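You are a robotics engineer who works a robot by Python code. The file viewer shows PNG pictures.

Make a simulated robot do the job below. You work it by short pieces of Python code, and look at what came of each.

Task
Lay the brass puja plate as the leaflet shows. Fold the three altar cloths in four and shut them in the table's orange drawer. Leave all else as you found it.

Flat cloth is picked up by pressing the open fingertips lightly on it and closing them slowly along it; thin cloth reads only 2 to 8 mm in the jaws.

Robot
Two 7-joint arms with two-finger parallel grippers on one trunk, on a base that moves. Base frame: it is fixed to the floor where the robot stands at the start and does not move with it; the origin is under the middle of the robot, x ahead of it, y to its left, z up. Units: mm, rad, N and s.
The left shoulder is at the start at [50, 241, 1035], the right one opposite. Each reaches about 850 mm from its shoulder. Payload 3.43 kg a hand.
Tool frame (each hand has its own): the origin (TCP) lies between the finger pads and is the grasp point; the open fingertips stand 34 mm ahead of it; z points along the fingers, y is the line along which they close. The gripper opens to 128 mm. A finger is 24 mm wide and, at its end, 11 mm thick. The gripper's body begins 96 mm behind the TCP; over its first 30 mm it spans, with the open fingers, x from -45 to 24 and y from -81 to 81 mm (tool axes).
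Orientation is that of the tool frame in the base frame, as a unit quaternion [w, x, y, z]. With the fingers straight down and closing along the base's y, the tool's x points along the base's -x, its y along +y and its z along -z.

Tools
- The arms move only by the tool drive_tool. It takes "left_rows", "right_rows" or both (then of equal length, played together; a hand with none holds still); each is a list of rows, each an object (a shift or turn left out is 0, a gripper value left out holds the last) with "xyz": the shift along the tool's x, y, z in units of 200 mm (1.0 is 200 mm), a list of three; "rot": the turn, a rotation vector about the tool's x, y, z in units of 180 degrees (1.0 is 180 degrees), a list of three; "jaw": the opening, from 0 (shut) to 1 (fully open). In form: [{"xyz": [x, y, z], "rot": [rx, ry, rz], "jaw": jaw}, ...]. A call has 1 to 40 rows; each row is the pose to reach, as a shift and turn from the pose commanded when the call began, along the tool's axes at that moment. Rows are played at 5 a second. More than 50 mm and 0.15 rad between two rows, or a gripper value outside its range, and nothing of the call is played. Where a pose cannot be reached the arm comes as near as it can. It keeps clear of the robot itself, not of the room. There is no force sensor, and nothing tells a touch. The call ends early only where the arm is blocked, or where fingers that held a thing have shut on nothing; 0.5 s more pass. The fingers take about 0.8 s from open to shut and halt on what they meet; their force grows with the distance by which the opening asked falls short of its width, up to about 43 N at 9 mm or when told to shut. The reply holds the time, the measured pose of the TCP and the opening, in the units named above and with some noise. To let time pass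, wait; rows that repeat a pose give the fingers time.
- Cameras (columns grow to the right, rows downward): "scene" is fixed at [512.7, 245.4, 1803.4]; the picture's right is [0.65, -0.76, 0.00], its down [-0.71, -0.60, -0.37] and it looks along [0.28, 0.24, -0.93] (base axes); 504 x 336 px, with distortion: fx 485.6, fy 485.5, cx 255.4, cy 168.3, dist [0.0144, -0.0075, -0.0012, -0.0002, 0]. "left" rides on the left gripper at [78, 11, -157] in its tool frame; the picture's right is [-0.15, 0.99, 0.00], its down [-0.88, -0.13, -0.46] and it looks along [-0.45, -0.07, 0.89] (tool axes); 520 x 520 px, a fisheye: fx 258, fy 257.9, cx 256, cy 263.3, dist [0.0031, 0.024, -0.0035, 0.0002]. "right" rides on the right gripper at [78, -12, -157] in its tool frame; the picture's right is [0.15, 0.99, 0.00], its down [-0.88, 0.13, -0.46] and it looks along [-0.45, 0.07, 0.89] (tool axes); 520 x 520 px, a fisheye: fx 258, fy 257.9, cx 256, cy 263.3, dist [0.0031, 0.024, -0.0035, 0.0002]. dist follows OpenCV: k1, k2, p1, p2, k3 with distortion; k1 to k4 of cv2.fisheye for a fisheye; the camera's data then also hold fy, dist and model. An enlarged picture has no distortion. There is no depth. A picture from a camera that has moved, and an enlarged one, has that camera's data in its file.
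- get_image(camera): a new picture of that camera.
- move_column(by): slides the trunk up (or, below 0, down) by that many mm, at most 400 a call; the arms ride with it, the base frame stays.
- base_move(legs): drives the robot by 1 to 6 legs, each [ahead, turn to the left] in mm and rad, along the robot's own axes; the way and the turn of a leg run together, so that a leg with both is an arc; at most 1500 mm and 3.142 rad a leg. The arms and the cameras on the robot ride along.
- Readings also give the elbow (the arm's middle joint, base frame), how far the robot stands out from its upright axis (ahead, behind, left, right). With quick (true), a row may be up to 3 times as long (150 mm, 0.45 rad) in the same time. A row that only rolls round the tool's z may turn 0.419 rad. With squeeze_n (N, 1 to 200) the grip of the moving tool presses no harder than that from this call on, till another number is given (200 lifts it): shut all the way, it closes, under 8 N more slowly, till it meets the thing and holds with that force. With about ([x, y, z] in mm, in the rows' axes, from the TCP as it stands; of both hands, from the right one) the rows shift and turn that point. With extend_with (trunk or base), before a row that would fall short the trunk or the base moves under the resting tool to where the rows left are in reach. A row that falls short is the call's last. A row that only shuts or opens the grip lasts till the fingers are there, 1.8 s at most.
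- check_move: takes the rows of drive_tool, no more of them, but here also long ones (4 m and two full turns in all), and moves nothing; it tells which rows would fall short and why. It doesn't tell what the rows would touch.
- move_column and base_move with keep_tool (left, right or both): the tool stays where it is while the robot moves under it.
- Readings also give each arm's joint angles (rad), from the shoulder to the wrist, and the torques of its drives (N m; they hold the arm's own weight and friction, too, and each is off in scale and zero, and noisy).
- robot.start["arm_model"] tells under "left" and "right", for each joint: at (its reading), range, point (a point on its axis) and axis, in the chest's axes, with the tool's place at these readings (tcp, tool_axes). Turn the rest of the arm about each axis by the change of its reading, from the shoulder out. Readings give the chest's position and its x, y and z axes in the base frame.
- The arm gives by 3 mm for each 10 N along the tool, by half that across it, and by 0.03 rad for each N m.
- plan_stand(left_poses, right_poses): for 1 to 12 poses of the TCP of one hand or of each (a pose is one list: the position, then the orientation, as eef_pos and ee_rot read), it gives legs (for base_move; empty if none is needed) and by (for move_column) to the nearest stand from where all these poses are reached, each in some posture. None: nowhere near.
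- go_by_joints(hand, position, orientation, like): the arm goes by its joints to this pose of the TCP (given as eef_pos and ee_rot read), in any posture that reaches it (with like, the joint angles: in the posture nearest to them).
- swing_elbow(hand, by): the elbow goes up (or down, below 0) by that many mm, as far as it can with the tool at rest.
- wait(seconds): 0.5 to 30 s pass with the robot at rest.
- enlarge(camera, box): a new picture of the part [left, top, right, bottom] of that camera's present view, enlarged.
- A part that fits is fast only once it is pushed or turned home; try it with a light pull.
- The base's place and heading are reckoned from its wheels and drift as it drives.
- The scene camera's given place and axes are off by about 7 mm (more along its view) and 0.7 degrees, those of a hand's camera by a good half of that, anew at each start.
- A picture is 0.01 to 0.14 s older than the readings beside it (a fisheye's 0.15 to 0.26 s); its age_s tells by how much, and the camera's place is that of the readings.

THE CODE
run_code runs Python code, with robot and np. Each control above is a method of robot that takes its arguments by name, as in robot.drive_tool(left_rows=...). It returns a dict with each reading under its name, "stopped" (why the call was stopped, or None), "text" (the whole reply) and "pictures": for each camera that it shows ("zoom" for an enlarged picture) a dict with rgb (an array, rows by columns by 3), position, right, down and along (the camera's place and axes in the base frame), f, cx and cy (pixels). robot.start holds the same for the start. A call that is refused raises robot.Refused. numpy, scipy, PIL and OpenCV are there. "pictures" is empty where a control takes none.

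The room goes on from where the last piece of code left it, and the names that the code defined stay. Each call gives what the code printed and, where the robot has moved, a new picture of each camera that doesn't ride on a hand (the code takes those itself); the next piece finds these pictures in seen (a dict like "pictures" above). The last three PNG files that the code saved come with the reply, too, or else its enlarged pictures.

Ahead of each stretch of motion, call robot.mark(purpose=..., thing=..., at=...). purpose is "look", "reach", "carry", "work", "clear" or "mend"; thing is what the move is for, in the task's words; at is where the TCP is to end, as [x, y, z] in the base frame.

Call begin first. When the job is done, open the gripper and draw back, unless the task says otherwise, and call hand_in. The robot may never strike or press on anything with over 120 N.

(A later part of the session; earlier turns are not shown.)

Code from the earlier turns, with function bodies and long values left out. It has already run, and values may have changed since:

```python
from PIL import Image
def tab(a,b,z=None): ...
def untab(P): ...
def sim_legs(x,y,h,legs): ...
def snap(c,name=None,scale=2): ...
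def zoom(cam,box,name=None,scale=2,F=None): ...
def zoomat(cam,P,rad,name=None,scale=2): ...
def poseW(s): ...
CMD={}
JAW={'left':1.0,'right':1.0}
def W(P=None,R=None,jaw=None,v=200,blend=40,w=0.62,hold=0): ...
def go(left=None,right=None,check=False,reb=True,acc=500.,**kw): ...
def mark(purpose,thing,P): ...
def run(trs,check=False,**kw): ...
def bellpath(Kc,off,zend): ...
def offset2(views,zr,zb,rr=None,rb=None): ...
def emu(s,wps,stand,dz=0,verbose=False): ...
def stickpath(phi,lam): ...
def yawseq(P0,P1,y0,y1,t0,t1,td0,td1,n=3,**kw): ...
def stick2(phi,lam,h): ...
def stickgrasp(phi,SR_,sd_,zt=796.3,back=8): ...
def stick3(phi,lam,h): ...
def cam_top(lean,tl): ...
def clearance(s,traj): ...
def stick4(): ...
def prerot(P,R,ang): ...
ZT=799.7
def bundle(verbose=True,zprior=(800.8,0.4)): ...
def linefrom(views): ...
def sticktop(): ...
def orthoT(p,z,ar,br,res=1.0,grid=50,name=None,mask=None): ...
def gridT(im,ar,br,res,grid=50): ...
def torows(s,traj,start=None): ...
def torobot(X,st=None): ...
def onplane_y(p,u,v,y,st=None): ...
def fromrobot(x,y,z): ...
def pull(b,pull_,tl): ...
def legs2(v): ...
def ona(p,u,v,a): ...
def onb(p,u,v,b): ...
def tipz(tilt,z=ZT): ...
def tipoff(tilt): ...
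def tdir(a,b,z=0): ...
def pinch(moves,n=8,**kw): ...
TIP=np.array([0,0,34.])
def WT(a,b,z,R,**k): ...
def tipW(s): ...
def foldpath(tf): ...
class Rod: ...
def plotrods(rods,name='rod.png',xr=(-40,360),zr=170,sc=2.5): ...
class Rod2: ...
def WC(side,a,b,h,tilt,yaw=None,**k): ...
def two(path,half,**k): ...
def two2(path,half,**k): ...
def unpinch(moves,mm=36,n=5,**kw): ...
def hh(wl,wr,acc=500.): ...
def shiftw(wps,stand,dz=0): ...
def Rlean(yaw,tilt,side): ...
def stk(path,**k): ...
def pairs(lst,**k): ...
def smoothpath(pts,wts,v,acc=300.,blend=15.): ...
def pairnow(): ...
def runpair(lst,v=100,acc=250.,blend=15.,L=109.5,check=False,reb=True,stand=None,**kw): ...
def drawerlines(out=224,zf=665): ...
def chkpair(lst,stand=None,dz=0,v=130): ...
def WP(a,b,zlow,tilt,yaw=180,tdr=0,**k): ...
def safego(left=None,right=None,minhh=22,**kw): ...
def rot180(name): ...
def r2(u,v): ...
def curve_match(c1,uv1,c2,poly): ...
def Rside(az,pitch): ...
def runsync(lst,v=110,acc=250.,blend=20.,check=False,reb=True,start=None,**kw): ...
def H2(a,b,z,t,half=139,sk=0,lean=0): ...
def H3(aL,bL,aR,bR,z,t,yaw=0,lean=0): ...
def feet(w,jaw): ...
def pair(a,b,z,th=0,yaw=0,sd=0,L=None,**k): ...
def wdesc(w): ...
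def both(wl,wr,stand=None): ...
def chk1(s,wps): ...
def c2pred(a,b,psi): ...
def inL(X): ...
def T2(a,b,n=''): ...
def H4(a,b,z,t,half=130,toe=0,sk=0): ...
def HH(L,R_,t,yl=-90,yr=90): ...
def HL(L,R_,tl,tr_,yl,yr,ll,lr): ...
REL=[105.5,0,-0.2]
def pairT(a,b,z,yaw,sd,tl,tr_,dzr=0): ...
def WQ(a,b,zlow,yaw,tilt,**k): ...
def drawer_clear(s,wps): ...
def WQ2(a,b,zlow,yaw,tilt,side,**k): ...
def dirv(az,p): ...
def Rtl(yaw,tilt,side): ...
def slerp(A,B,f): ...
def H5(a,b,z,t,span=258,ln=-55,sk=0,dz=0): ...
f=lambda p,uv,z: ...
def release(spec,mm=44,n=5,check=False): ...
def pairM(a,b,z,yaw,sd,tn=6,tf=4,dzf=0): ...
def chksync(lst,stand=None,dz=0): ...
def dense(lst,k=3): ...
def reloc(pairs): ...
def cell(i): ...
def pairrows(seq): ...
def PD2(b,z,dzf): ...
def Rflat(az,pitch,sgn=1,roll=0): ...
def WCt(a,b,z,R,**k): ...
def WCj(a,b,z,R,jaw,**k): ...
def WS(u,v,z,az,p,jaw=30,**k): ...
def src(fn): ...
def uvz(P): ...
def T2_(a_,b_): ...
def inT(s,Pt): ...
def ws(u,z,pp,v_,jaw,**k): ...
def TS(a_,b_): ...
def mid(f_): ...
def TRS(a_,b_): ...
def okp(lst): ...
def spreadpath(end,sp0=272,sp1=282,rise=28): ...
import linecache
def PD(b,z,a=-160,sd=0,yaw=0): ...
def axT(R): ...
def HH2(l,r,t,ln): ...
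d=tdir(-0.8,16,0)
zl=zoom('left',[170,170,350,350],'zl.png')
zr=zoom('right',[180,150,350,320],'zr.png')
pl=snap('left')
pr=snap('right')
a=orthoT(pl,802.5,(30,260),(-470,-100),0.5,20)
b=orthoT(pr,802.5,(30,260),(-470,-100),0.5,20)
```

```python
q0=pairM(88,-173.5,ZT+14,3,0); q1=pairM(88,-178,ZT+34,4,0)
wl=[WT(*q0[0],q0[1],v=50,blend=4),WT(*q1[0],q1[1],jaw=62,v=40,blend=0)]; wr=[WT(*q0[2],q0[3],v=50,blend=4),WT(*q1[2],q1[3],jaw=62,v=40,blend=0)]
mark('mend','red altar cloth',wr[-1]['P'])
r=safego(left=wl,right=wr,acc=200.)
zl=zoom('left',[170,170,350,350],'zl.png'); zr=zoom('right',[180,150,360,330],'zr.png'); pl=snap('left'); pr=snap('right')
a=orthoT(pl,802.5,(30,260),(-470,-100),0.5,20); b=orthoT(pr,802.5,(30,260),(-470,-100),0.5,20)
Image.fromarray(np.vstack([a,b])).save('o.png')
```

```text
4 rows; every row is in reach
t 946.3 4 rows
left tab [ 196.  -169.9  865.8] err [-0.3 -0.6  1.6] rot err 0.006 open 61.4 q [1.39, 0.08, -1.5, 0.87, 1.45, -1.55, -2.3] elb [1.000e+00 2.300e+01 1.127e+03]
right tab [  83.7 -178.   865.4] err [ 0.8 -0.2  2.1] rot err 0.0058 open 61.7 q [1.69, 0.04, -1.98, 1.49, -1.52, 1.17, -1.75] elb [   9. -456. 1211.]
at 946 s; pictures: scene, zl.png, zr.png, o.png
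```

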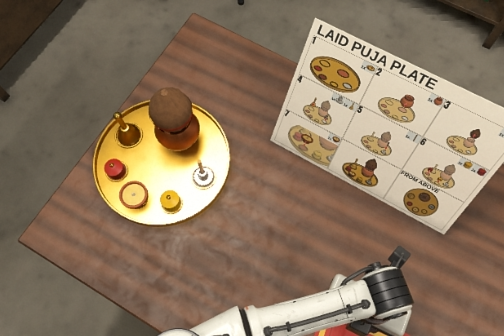

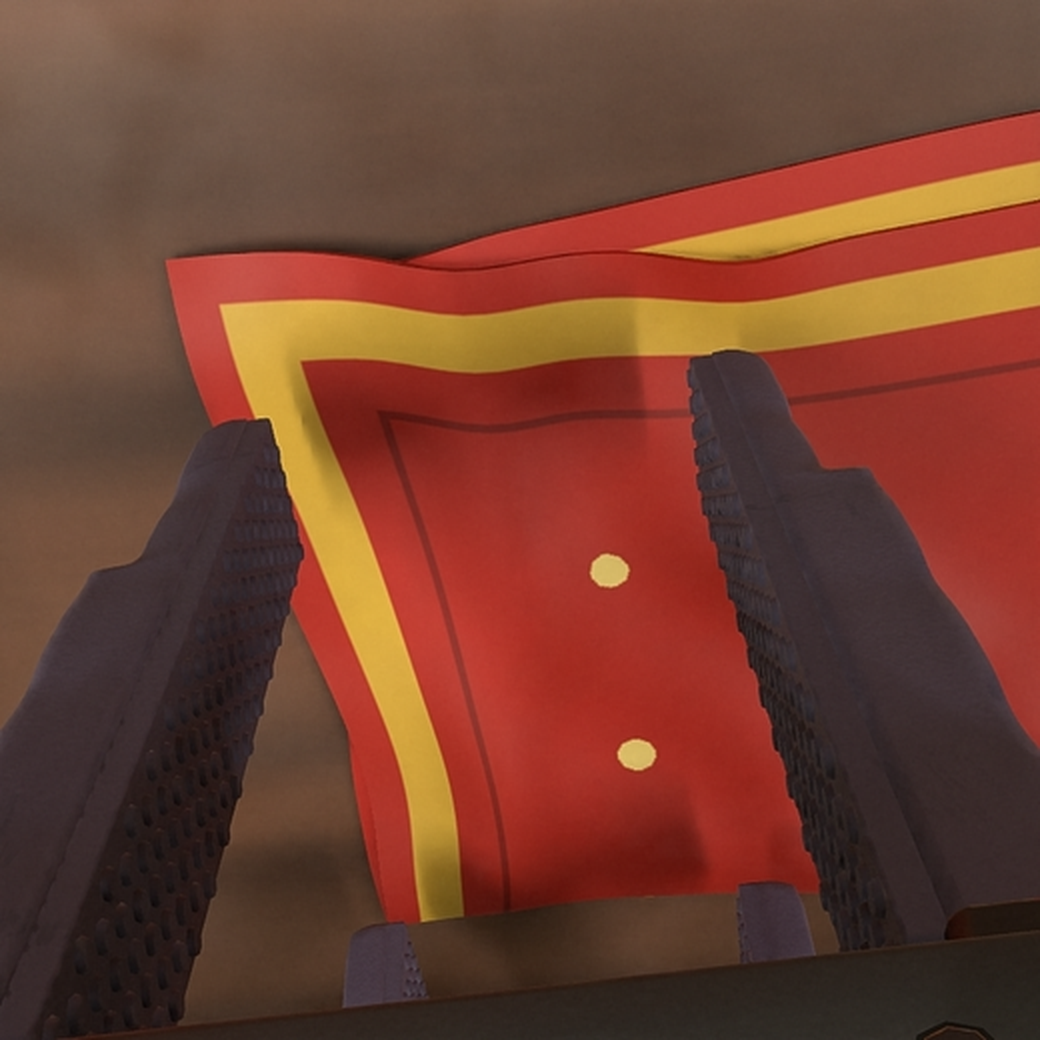

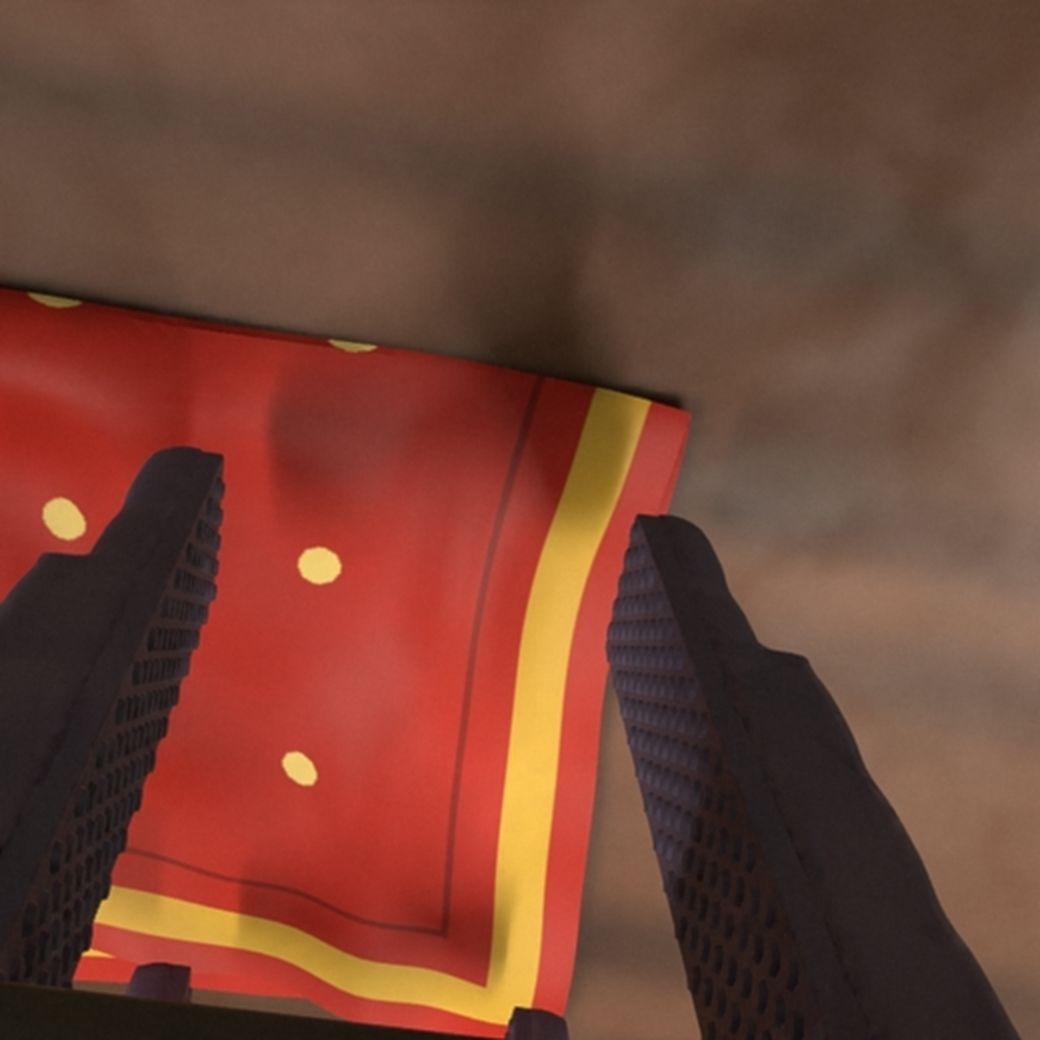

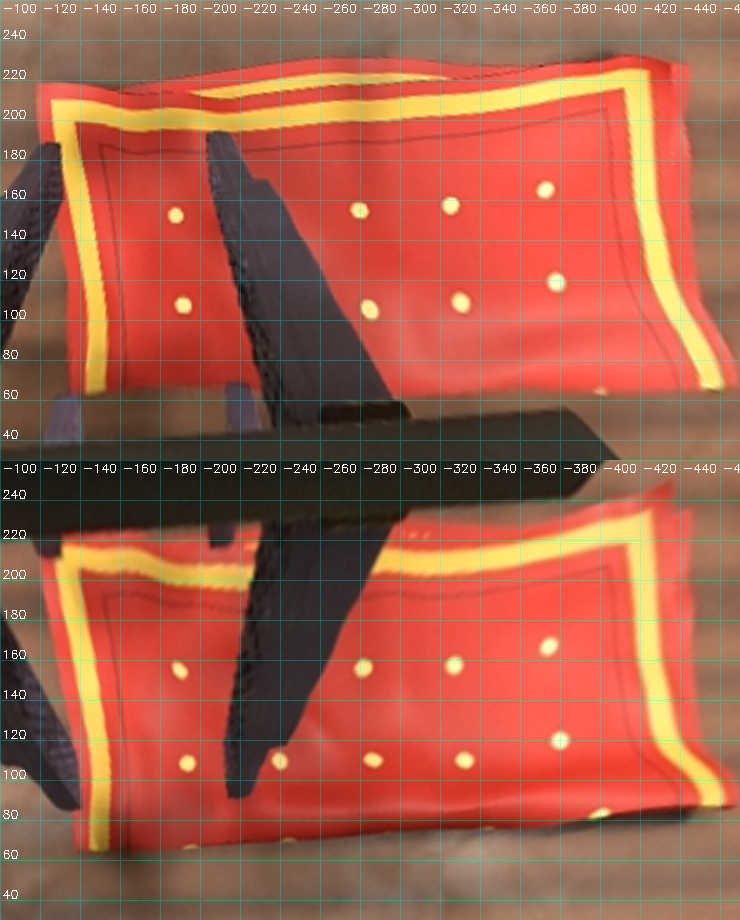

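```python
import time
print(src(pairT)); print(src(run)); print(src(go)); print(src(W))
print({s:(untab(CMD[s][0]+CMD[s][1]@TIP).round(1),JAW[s]*128) for s in CMD}, TIP)
zs=zoomat('scene',tab(140,-280,800),260,'a.png')
pl=snap('left','b.png'); pr=snap('right','c.png')
```

```text
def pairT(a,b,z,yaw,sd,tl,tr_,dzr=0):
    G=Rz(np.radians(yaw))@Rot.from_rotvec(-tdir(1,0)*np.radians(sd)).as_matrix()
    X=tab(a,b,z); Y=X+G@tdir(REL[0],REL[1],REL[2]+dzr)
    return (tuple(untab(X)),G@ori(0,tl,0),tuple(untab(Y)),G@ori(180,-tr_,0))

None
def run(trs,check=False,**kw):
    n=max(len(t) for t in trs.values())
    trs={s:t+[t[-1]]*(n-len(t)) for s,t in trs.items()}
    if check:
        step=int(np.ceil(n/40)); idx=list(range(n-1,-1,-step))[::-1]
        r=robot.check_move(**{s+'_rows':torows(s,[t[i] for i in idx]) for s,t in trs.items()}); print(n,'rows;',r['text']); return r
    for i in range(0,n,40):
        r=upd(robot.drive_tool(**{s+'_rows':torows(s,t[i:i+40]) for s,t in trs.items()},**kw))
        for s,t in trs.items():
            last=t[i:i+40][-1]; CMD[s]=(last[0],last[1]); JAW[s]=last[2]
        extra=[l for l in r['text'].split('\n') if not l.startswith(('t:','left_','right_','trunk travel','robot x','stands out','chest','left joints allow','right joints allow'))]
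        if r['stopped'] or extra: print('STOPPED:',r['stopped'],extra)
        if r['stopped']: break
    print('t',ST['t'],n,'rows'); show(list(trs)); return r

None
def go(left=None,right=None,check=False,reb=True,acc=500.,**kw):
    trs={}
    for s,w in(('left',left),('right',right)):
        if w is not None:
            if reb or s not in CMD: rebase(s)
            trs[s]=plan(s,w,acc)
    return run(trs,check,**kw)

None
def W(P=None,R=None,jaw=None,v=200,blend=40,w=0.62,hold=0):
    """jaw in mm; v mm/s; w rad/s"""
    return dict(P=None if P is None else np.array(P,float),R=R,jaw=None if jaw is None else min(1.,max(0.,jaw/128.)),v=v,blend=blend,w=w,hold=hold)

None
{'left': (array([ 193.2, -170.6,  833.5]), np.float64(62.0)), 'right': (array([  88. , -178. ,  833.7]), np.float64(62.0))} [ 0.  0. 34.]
at 946 s; pictures: a.png, b.png, c.png
```

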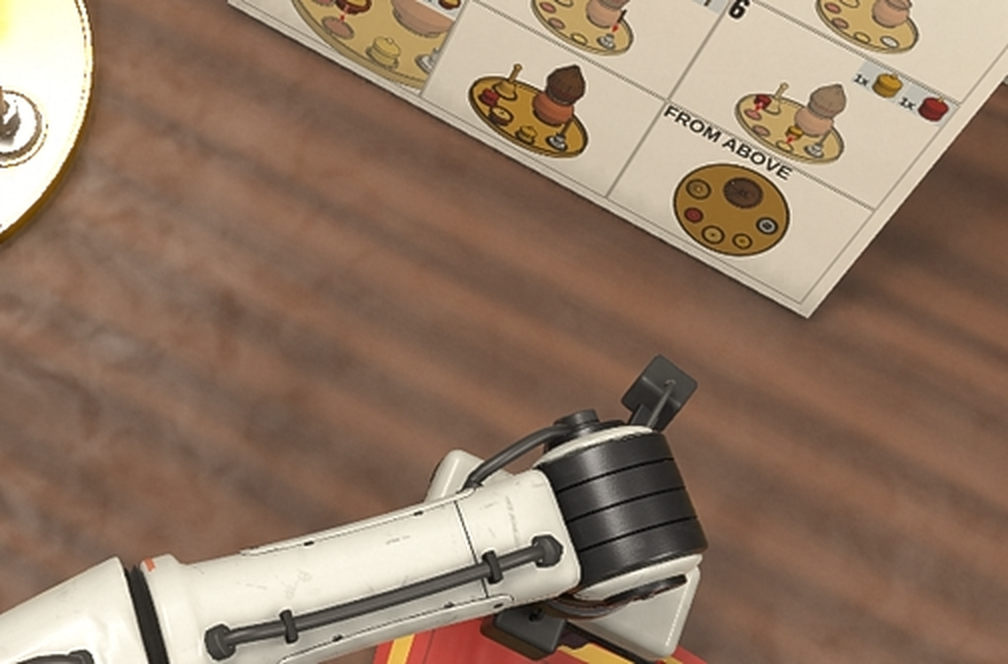

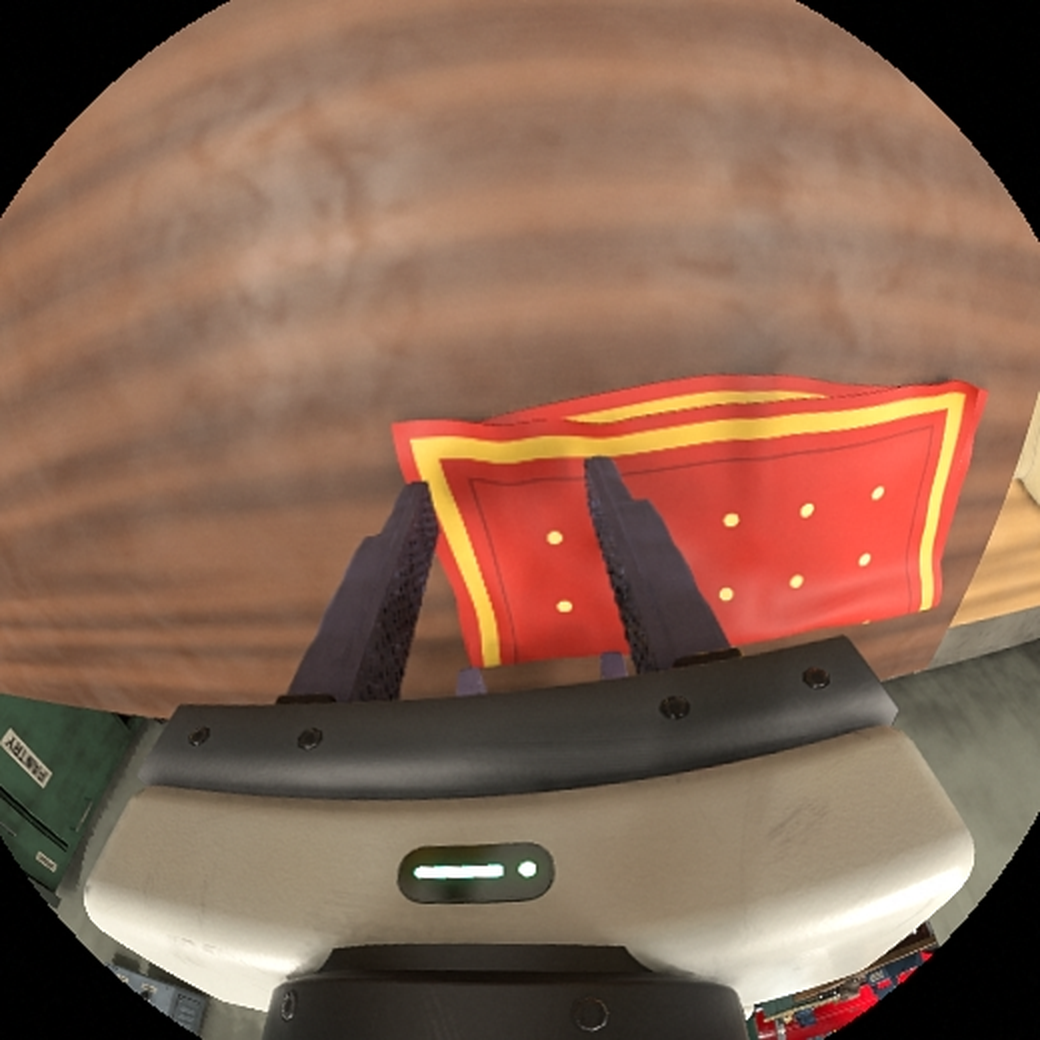

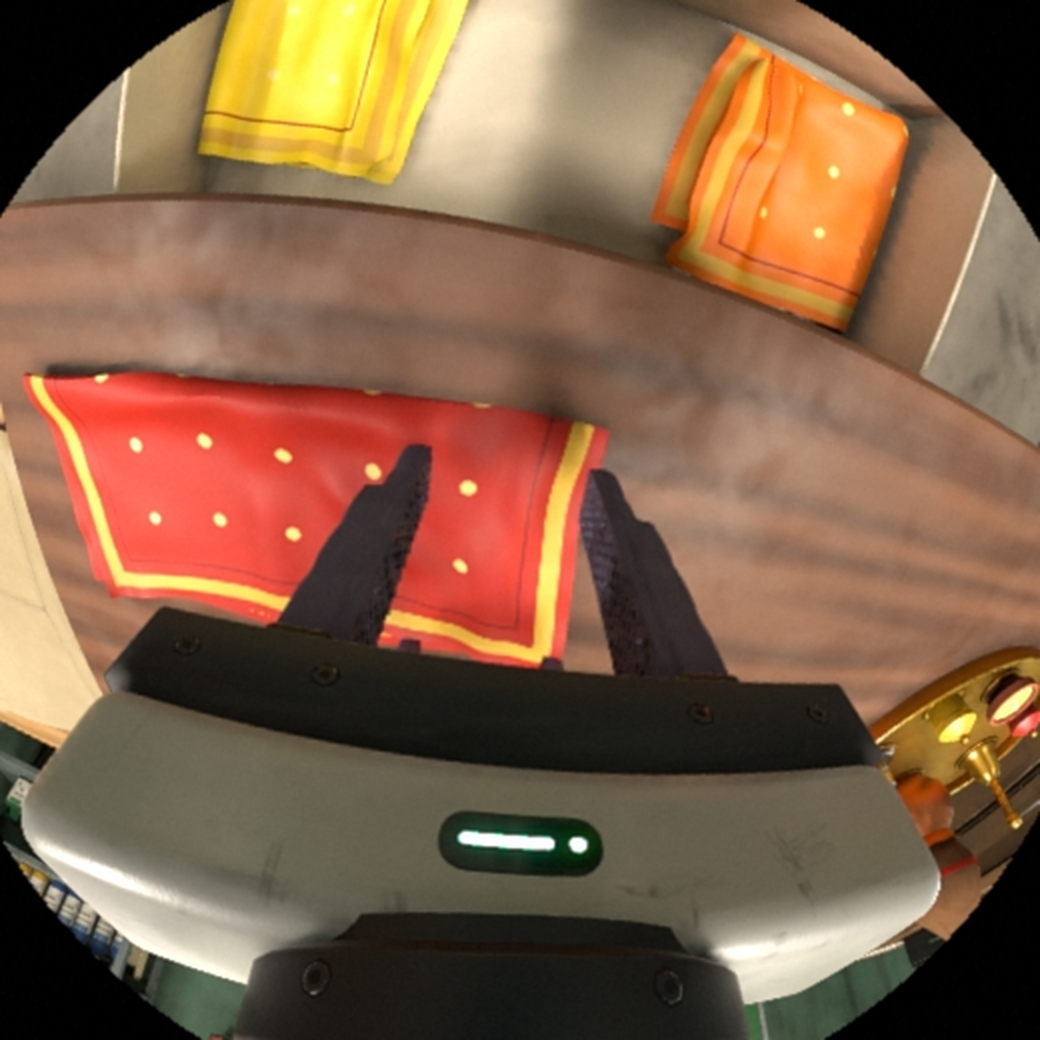

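```python
zl=zoomat('left',tab(170,-200,800),140)
zr=zoomat('right',tab(110,-200,800),140)
orthoT(zl,802,(40,260),(-340,-80),0.3,20,'a.png')
orthoT(zr,802,(40,260),(-340,-80),0.3,20,'b.png')
orthoT(pl,802,(40,260),(-470,-80),0.4,20,'c.png')
```

```text
at 946 s; pictures: a.png, b.png, c.png
```

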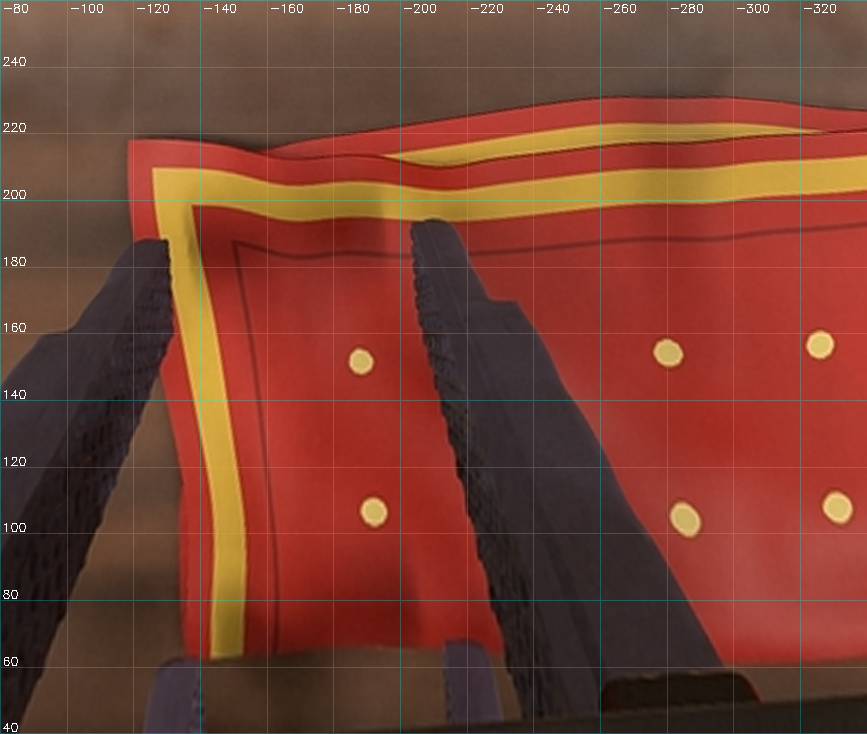

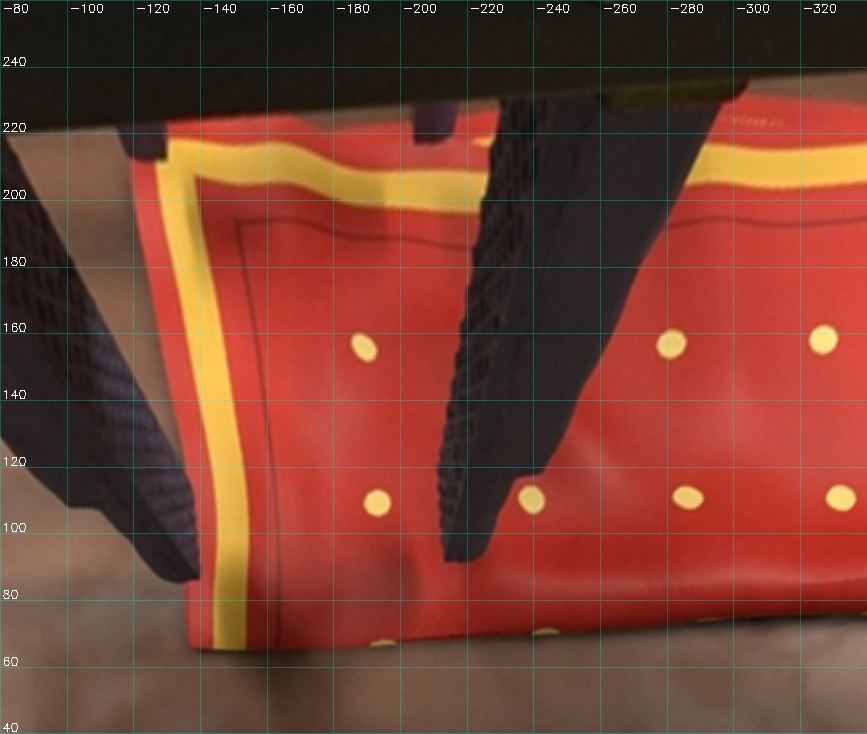

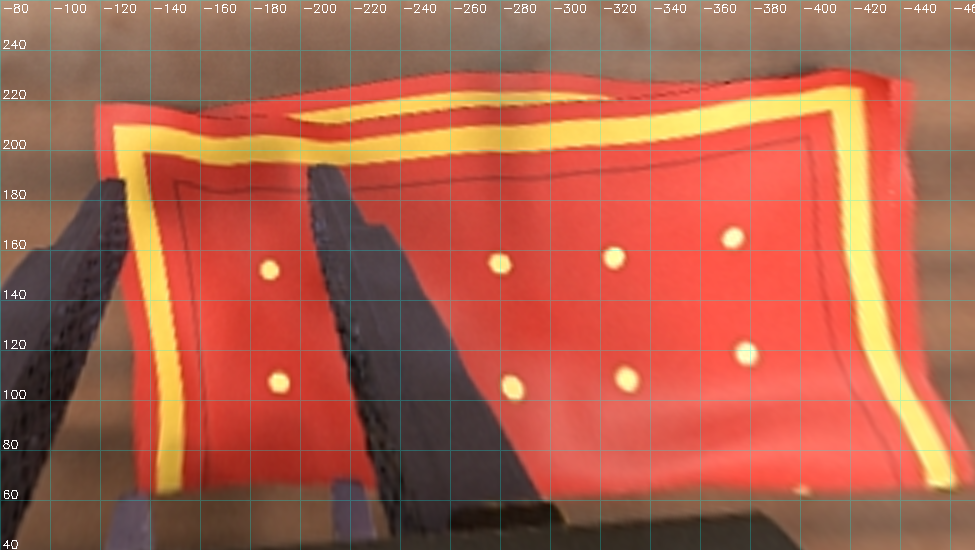

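```python
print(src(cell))
import re
out=[]
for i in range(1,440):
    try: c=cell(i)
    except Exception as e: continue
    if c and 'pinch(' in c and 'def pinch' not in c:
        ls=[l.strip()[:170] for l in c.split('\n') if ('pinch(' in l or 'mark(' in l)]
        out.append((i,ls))
for i,ls in out: print(i,' || '.join(ls)[:330])
```

```text
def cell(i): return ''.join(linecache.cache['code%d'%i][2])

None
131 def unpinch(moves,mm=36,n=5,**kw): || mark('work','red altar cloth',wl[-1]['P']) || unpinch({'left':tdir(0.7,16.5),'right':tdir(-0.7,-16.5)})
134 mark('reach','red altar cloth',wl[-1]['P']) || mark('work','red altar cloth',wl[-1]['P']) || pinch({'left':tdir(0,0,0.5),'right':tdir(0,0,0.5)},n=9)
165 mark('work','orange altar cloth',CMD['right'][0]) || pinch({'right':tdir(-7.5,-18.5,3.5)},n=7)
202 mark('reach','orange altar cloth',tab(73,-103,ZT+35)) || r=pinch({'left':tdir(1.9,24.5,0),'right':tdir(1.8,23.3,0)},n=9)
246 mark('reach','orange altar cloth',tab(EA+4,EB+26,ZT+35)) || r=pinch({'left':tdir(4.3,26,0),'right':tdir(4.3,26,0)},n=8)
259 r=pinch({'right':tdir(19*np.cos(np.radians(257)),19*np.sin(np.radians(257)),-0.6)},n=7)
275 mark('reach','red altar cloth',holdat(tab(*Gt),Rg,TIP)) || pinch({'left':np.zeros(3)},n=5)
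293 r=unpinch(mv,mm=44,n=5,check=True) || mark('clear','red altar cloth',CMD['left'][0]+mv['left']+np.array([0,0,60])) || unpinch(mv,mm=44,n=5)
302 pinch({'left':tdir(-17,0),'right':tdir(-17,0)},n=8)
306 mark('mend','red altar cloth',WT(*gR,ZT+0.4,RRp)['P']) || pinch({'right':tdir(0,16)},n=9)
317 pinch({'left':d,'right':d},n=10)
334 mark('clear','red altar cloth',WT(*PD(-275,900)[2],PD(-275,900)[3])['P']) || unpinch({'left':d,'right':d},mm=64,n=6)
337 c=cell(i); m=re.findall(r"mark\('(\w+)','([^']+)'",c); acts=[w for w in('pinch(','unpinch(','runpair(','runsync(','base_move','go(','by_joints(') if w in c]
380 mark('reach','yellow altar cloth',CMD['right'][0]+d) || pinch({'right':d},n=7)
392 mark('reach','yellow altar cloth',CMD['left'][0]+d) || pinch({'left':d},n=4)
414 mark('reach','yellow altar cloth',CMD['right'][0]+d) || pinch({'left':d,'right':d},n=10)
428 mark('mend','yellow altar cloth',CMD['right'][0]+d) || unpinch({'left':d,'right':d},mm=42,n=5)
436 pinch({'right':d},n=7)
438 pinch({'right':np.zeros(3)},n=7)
at 946 s; pictures: none, as the robot has not moved
```

```python
ks=sorted(int(k[4:]) for k in linecache.cache if k.startswith('code') and k[4:].isdigit())
import os,glob
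fs=sorted(glob.glob('*.png'),key=os.path.getmtime)
print(os.getcwd()); print([x for x in fs if re.search(r'(4[0-9]|5[0-9])\.png',x)])
```

```text
/workdir/runs/start0
['zl40.png', 'zr40.png', 'L41.png', 'R41.png', 'o41.png', 'zl42.png', 'zr42.png', 'L43.png', 'R43.png', 'o43.png', 'L44.png', 'R44.png', 'o44.png', 'L45.png', 'R45.png', 'zs45.png', 'L46.png', 'R46.png', 'zl46.png', 'zr47.png', 'L48.png', 'R48.png', 'o48.png', 'L49.png', 'R49.png', 'zr50.png', 'zl50.png', 'zr51.png', 'L51.png', 'R51.png', 'zr52.png', 'zr53.png', 'L54.png', 'R54.png', 'L55.png', 'L56.png', 'R56.png', 'L57.png', 'R57.png', 'zr58.png', 'L59.png', 'R59.png', 'o59.png']
at 946 s; pictures: none, as the robot has not moved
```

View /workdir/runs/start0/o41.png

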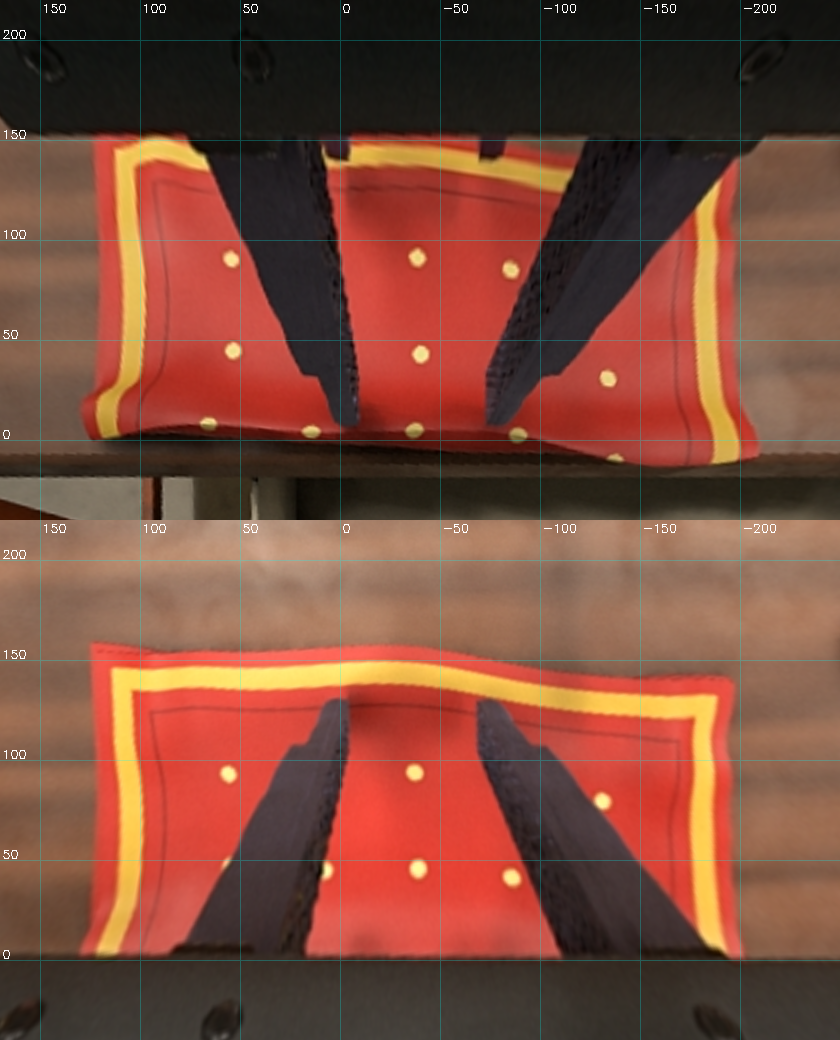

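View /workdir/runs/start0/o43.png

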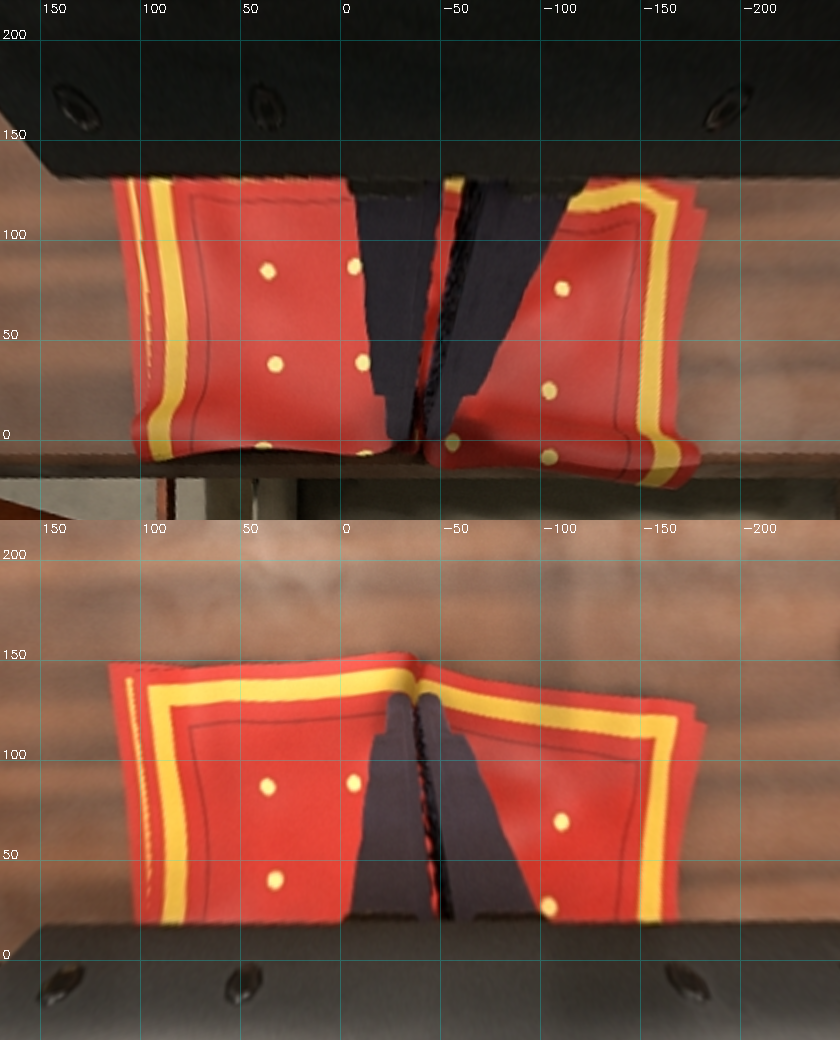

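View /workdir/runs/start0/L46.png

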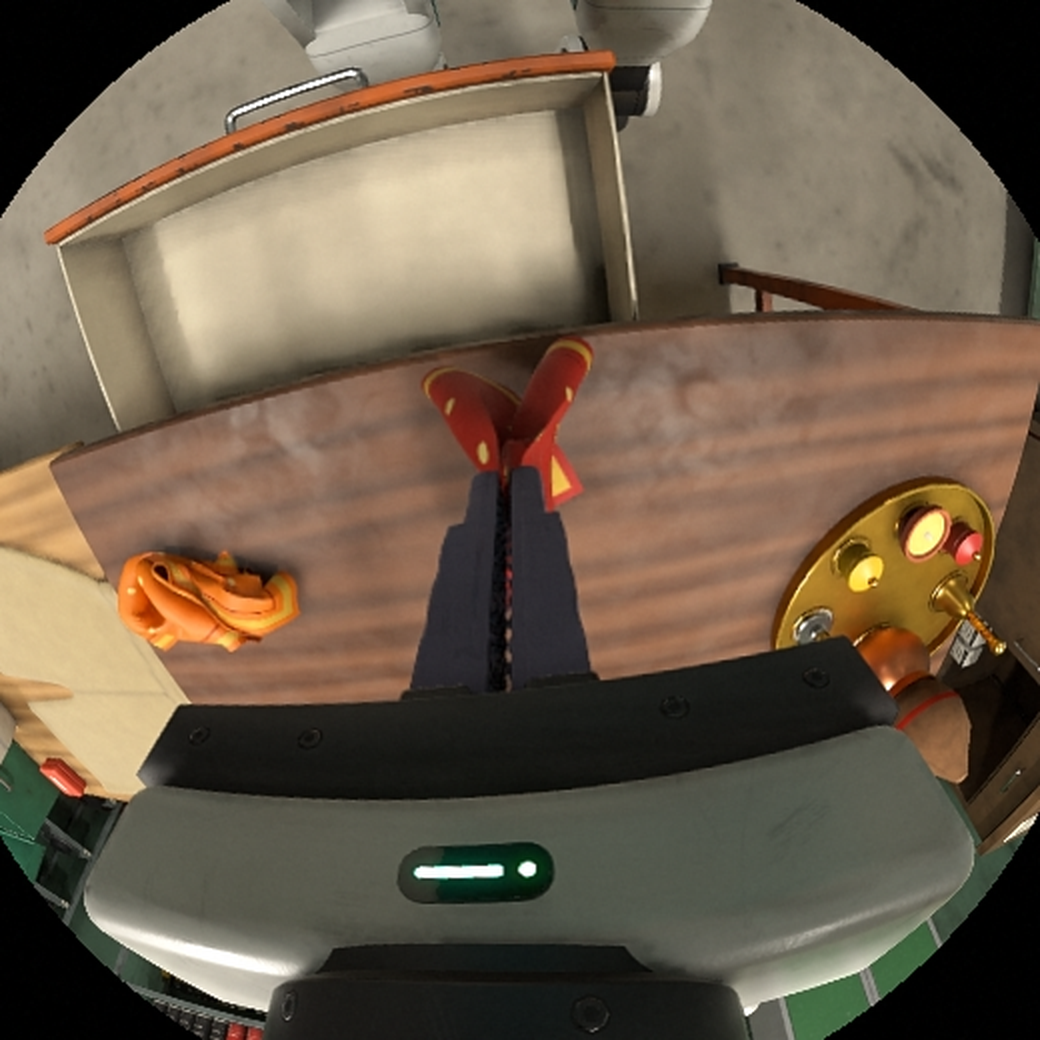

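View /workdir/runs/start0/R46.png

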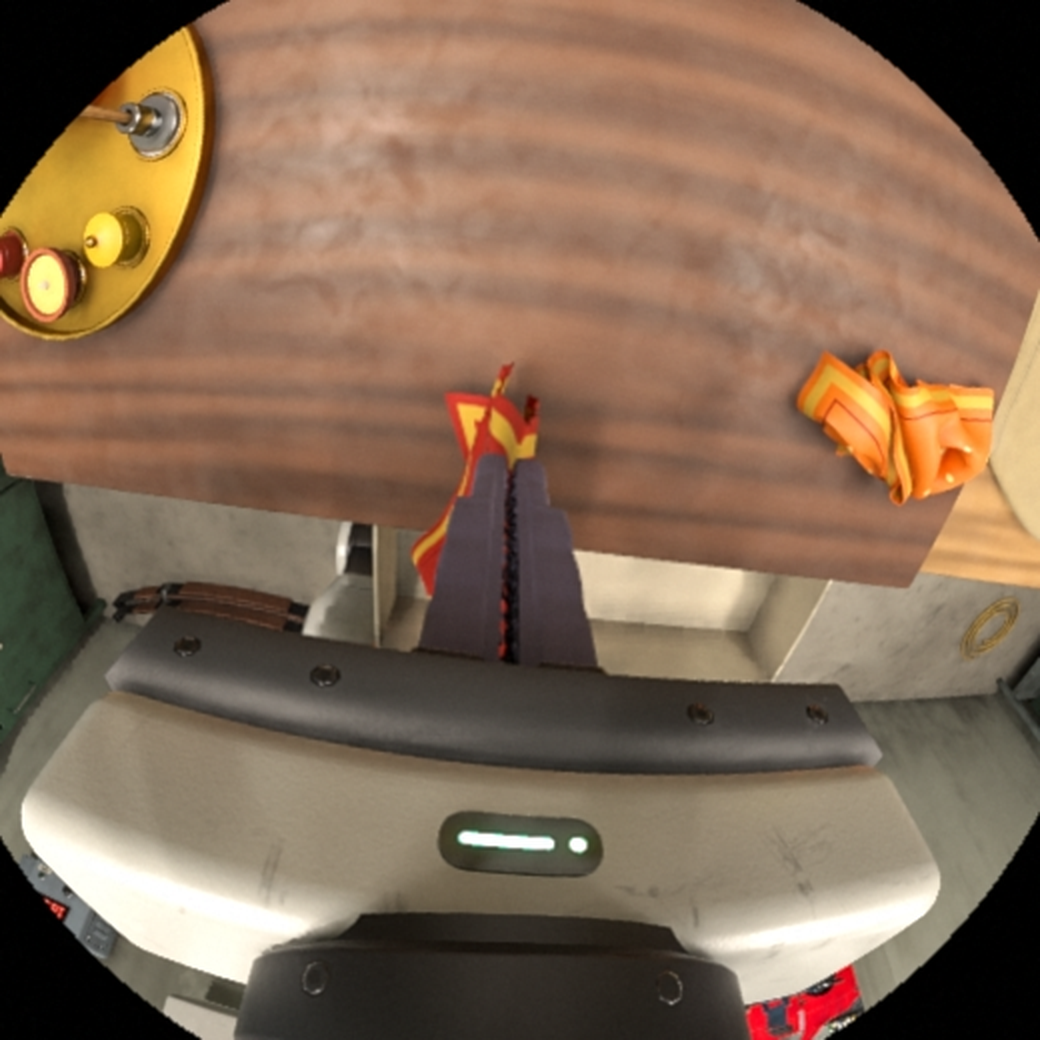

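View /workdir/runs/start0/o59.png

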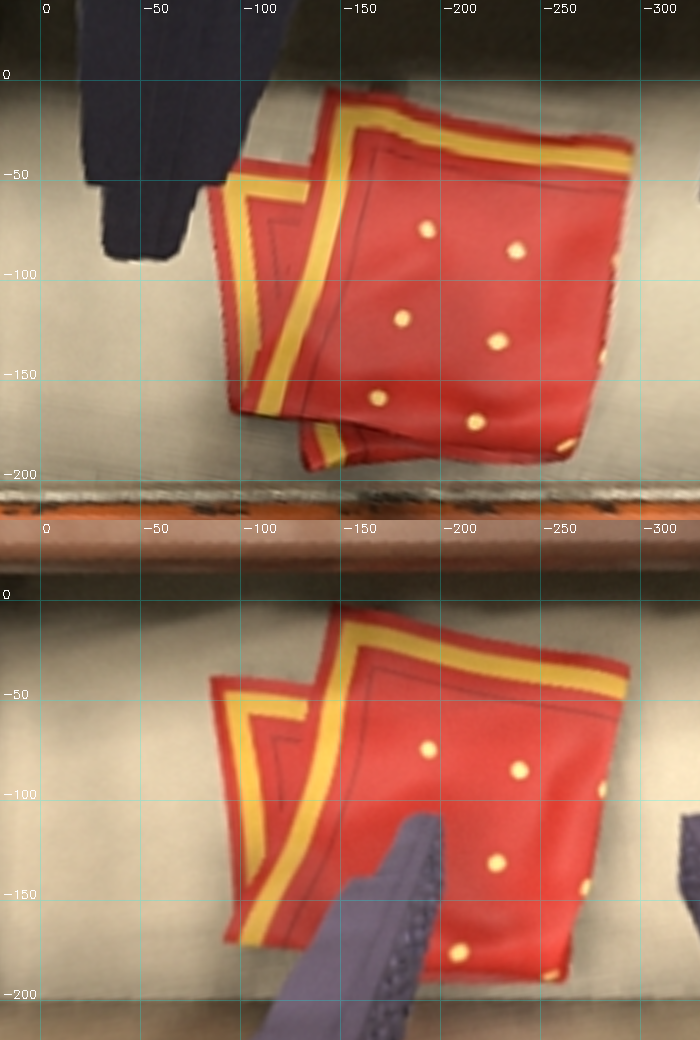

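```python
zl=zoomat('left',tab(150,-430,800),105,'a.png')
zr=zoomat('right',tab(150,-430,800),105,'b.png')
a=orthoT(zl,801.3,(40,260),(-480,-360),0.25,20); b=orthoT(zr,801.3,(40,260),(-480,-360),0.25,20)
Image.fromarray(np.hstack([a,b])).save('c.png')
print(REL); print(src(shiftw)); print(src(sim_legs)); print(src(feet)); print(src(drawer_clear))
print(chksync(dense([pairM(88,-178,ZT+34,4,0),pairM(88,-410,ZT+40,0,0),pairM(88,-410,ZT+1,0,0),pairM(80,-380,ZT+135,0,0),pairM(50,-300,ZT+272,0,0)])))
```

```text
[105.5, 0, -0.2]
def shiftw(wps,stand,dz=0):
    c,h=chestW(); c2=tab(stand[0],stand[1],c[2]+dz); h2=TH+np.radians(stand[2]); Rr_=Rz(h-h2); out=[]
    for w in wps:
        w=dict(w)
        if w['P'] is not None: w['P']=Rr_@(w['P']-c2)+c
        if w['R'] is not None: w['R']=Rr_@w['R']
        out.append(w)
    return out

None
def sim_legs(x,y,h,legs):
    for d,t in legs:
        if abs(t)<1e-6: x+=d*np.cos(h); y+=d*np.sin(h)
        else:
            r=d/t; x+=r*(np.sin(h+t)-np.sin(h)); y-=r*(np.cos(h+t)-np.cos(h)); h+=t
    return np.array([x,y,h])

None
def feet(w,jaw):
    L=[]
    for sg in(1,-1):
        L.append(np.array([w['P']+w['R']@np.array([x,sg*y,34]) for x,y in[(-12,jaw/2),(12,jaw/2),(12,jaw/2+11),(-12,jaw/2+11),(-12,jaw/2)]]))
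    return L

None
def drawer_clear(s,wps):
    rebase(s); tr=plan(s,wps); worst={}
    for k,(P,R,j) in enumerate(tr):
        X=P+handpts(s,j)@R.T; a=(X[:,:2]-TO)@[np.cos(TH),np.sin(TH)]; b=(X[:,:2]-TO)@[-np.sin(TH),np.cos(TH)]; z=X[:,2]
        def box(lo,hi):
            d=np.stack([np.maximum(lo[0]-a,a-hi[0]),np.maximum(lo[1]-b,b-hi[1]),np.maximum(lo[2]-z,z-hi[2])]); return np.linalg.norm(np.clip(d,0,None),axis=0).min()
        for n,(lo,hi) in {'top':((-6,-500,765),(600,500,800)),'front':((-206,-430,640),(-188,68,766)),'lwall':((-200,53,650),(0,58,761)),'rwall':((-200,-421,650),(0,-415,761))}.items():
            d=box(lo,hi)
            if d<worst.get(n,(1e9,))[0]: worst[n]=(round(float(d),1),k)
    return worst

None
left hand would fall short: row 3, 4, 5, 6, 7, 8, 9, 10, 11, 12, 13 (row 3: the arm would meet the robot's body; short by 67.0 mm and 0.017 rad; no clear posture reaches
at 946 s; pictures: scene, a.png, b.png, c.png
```

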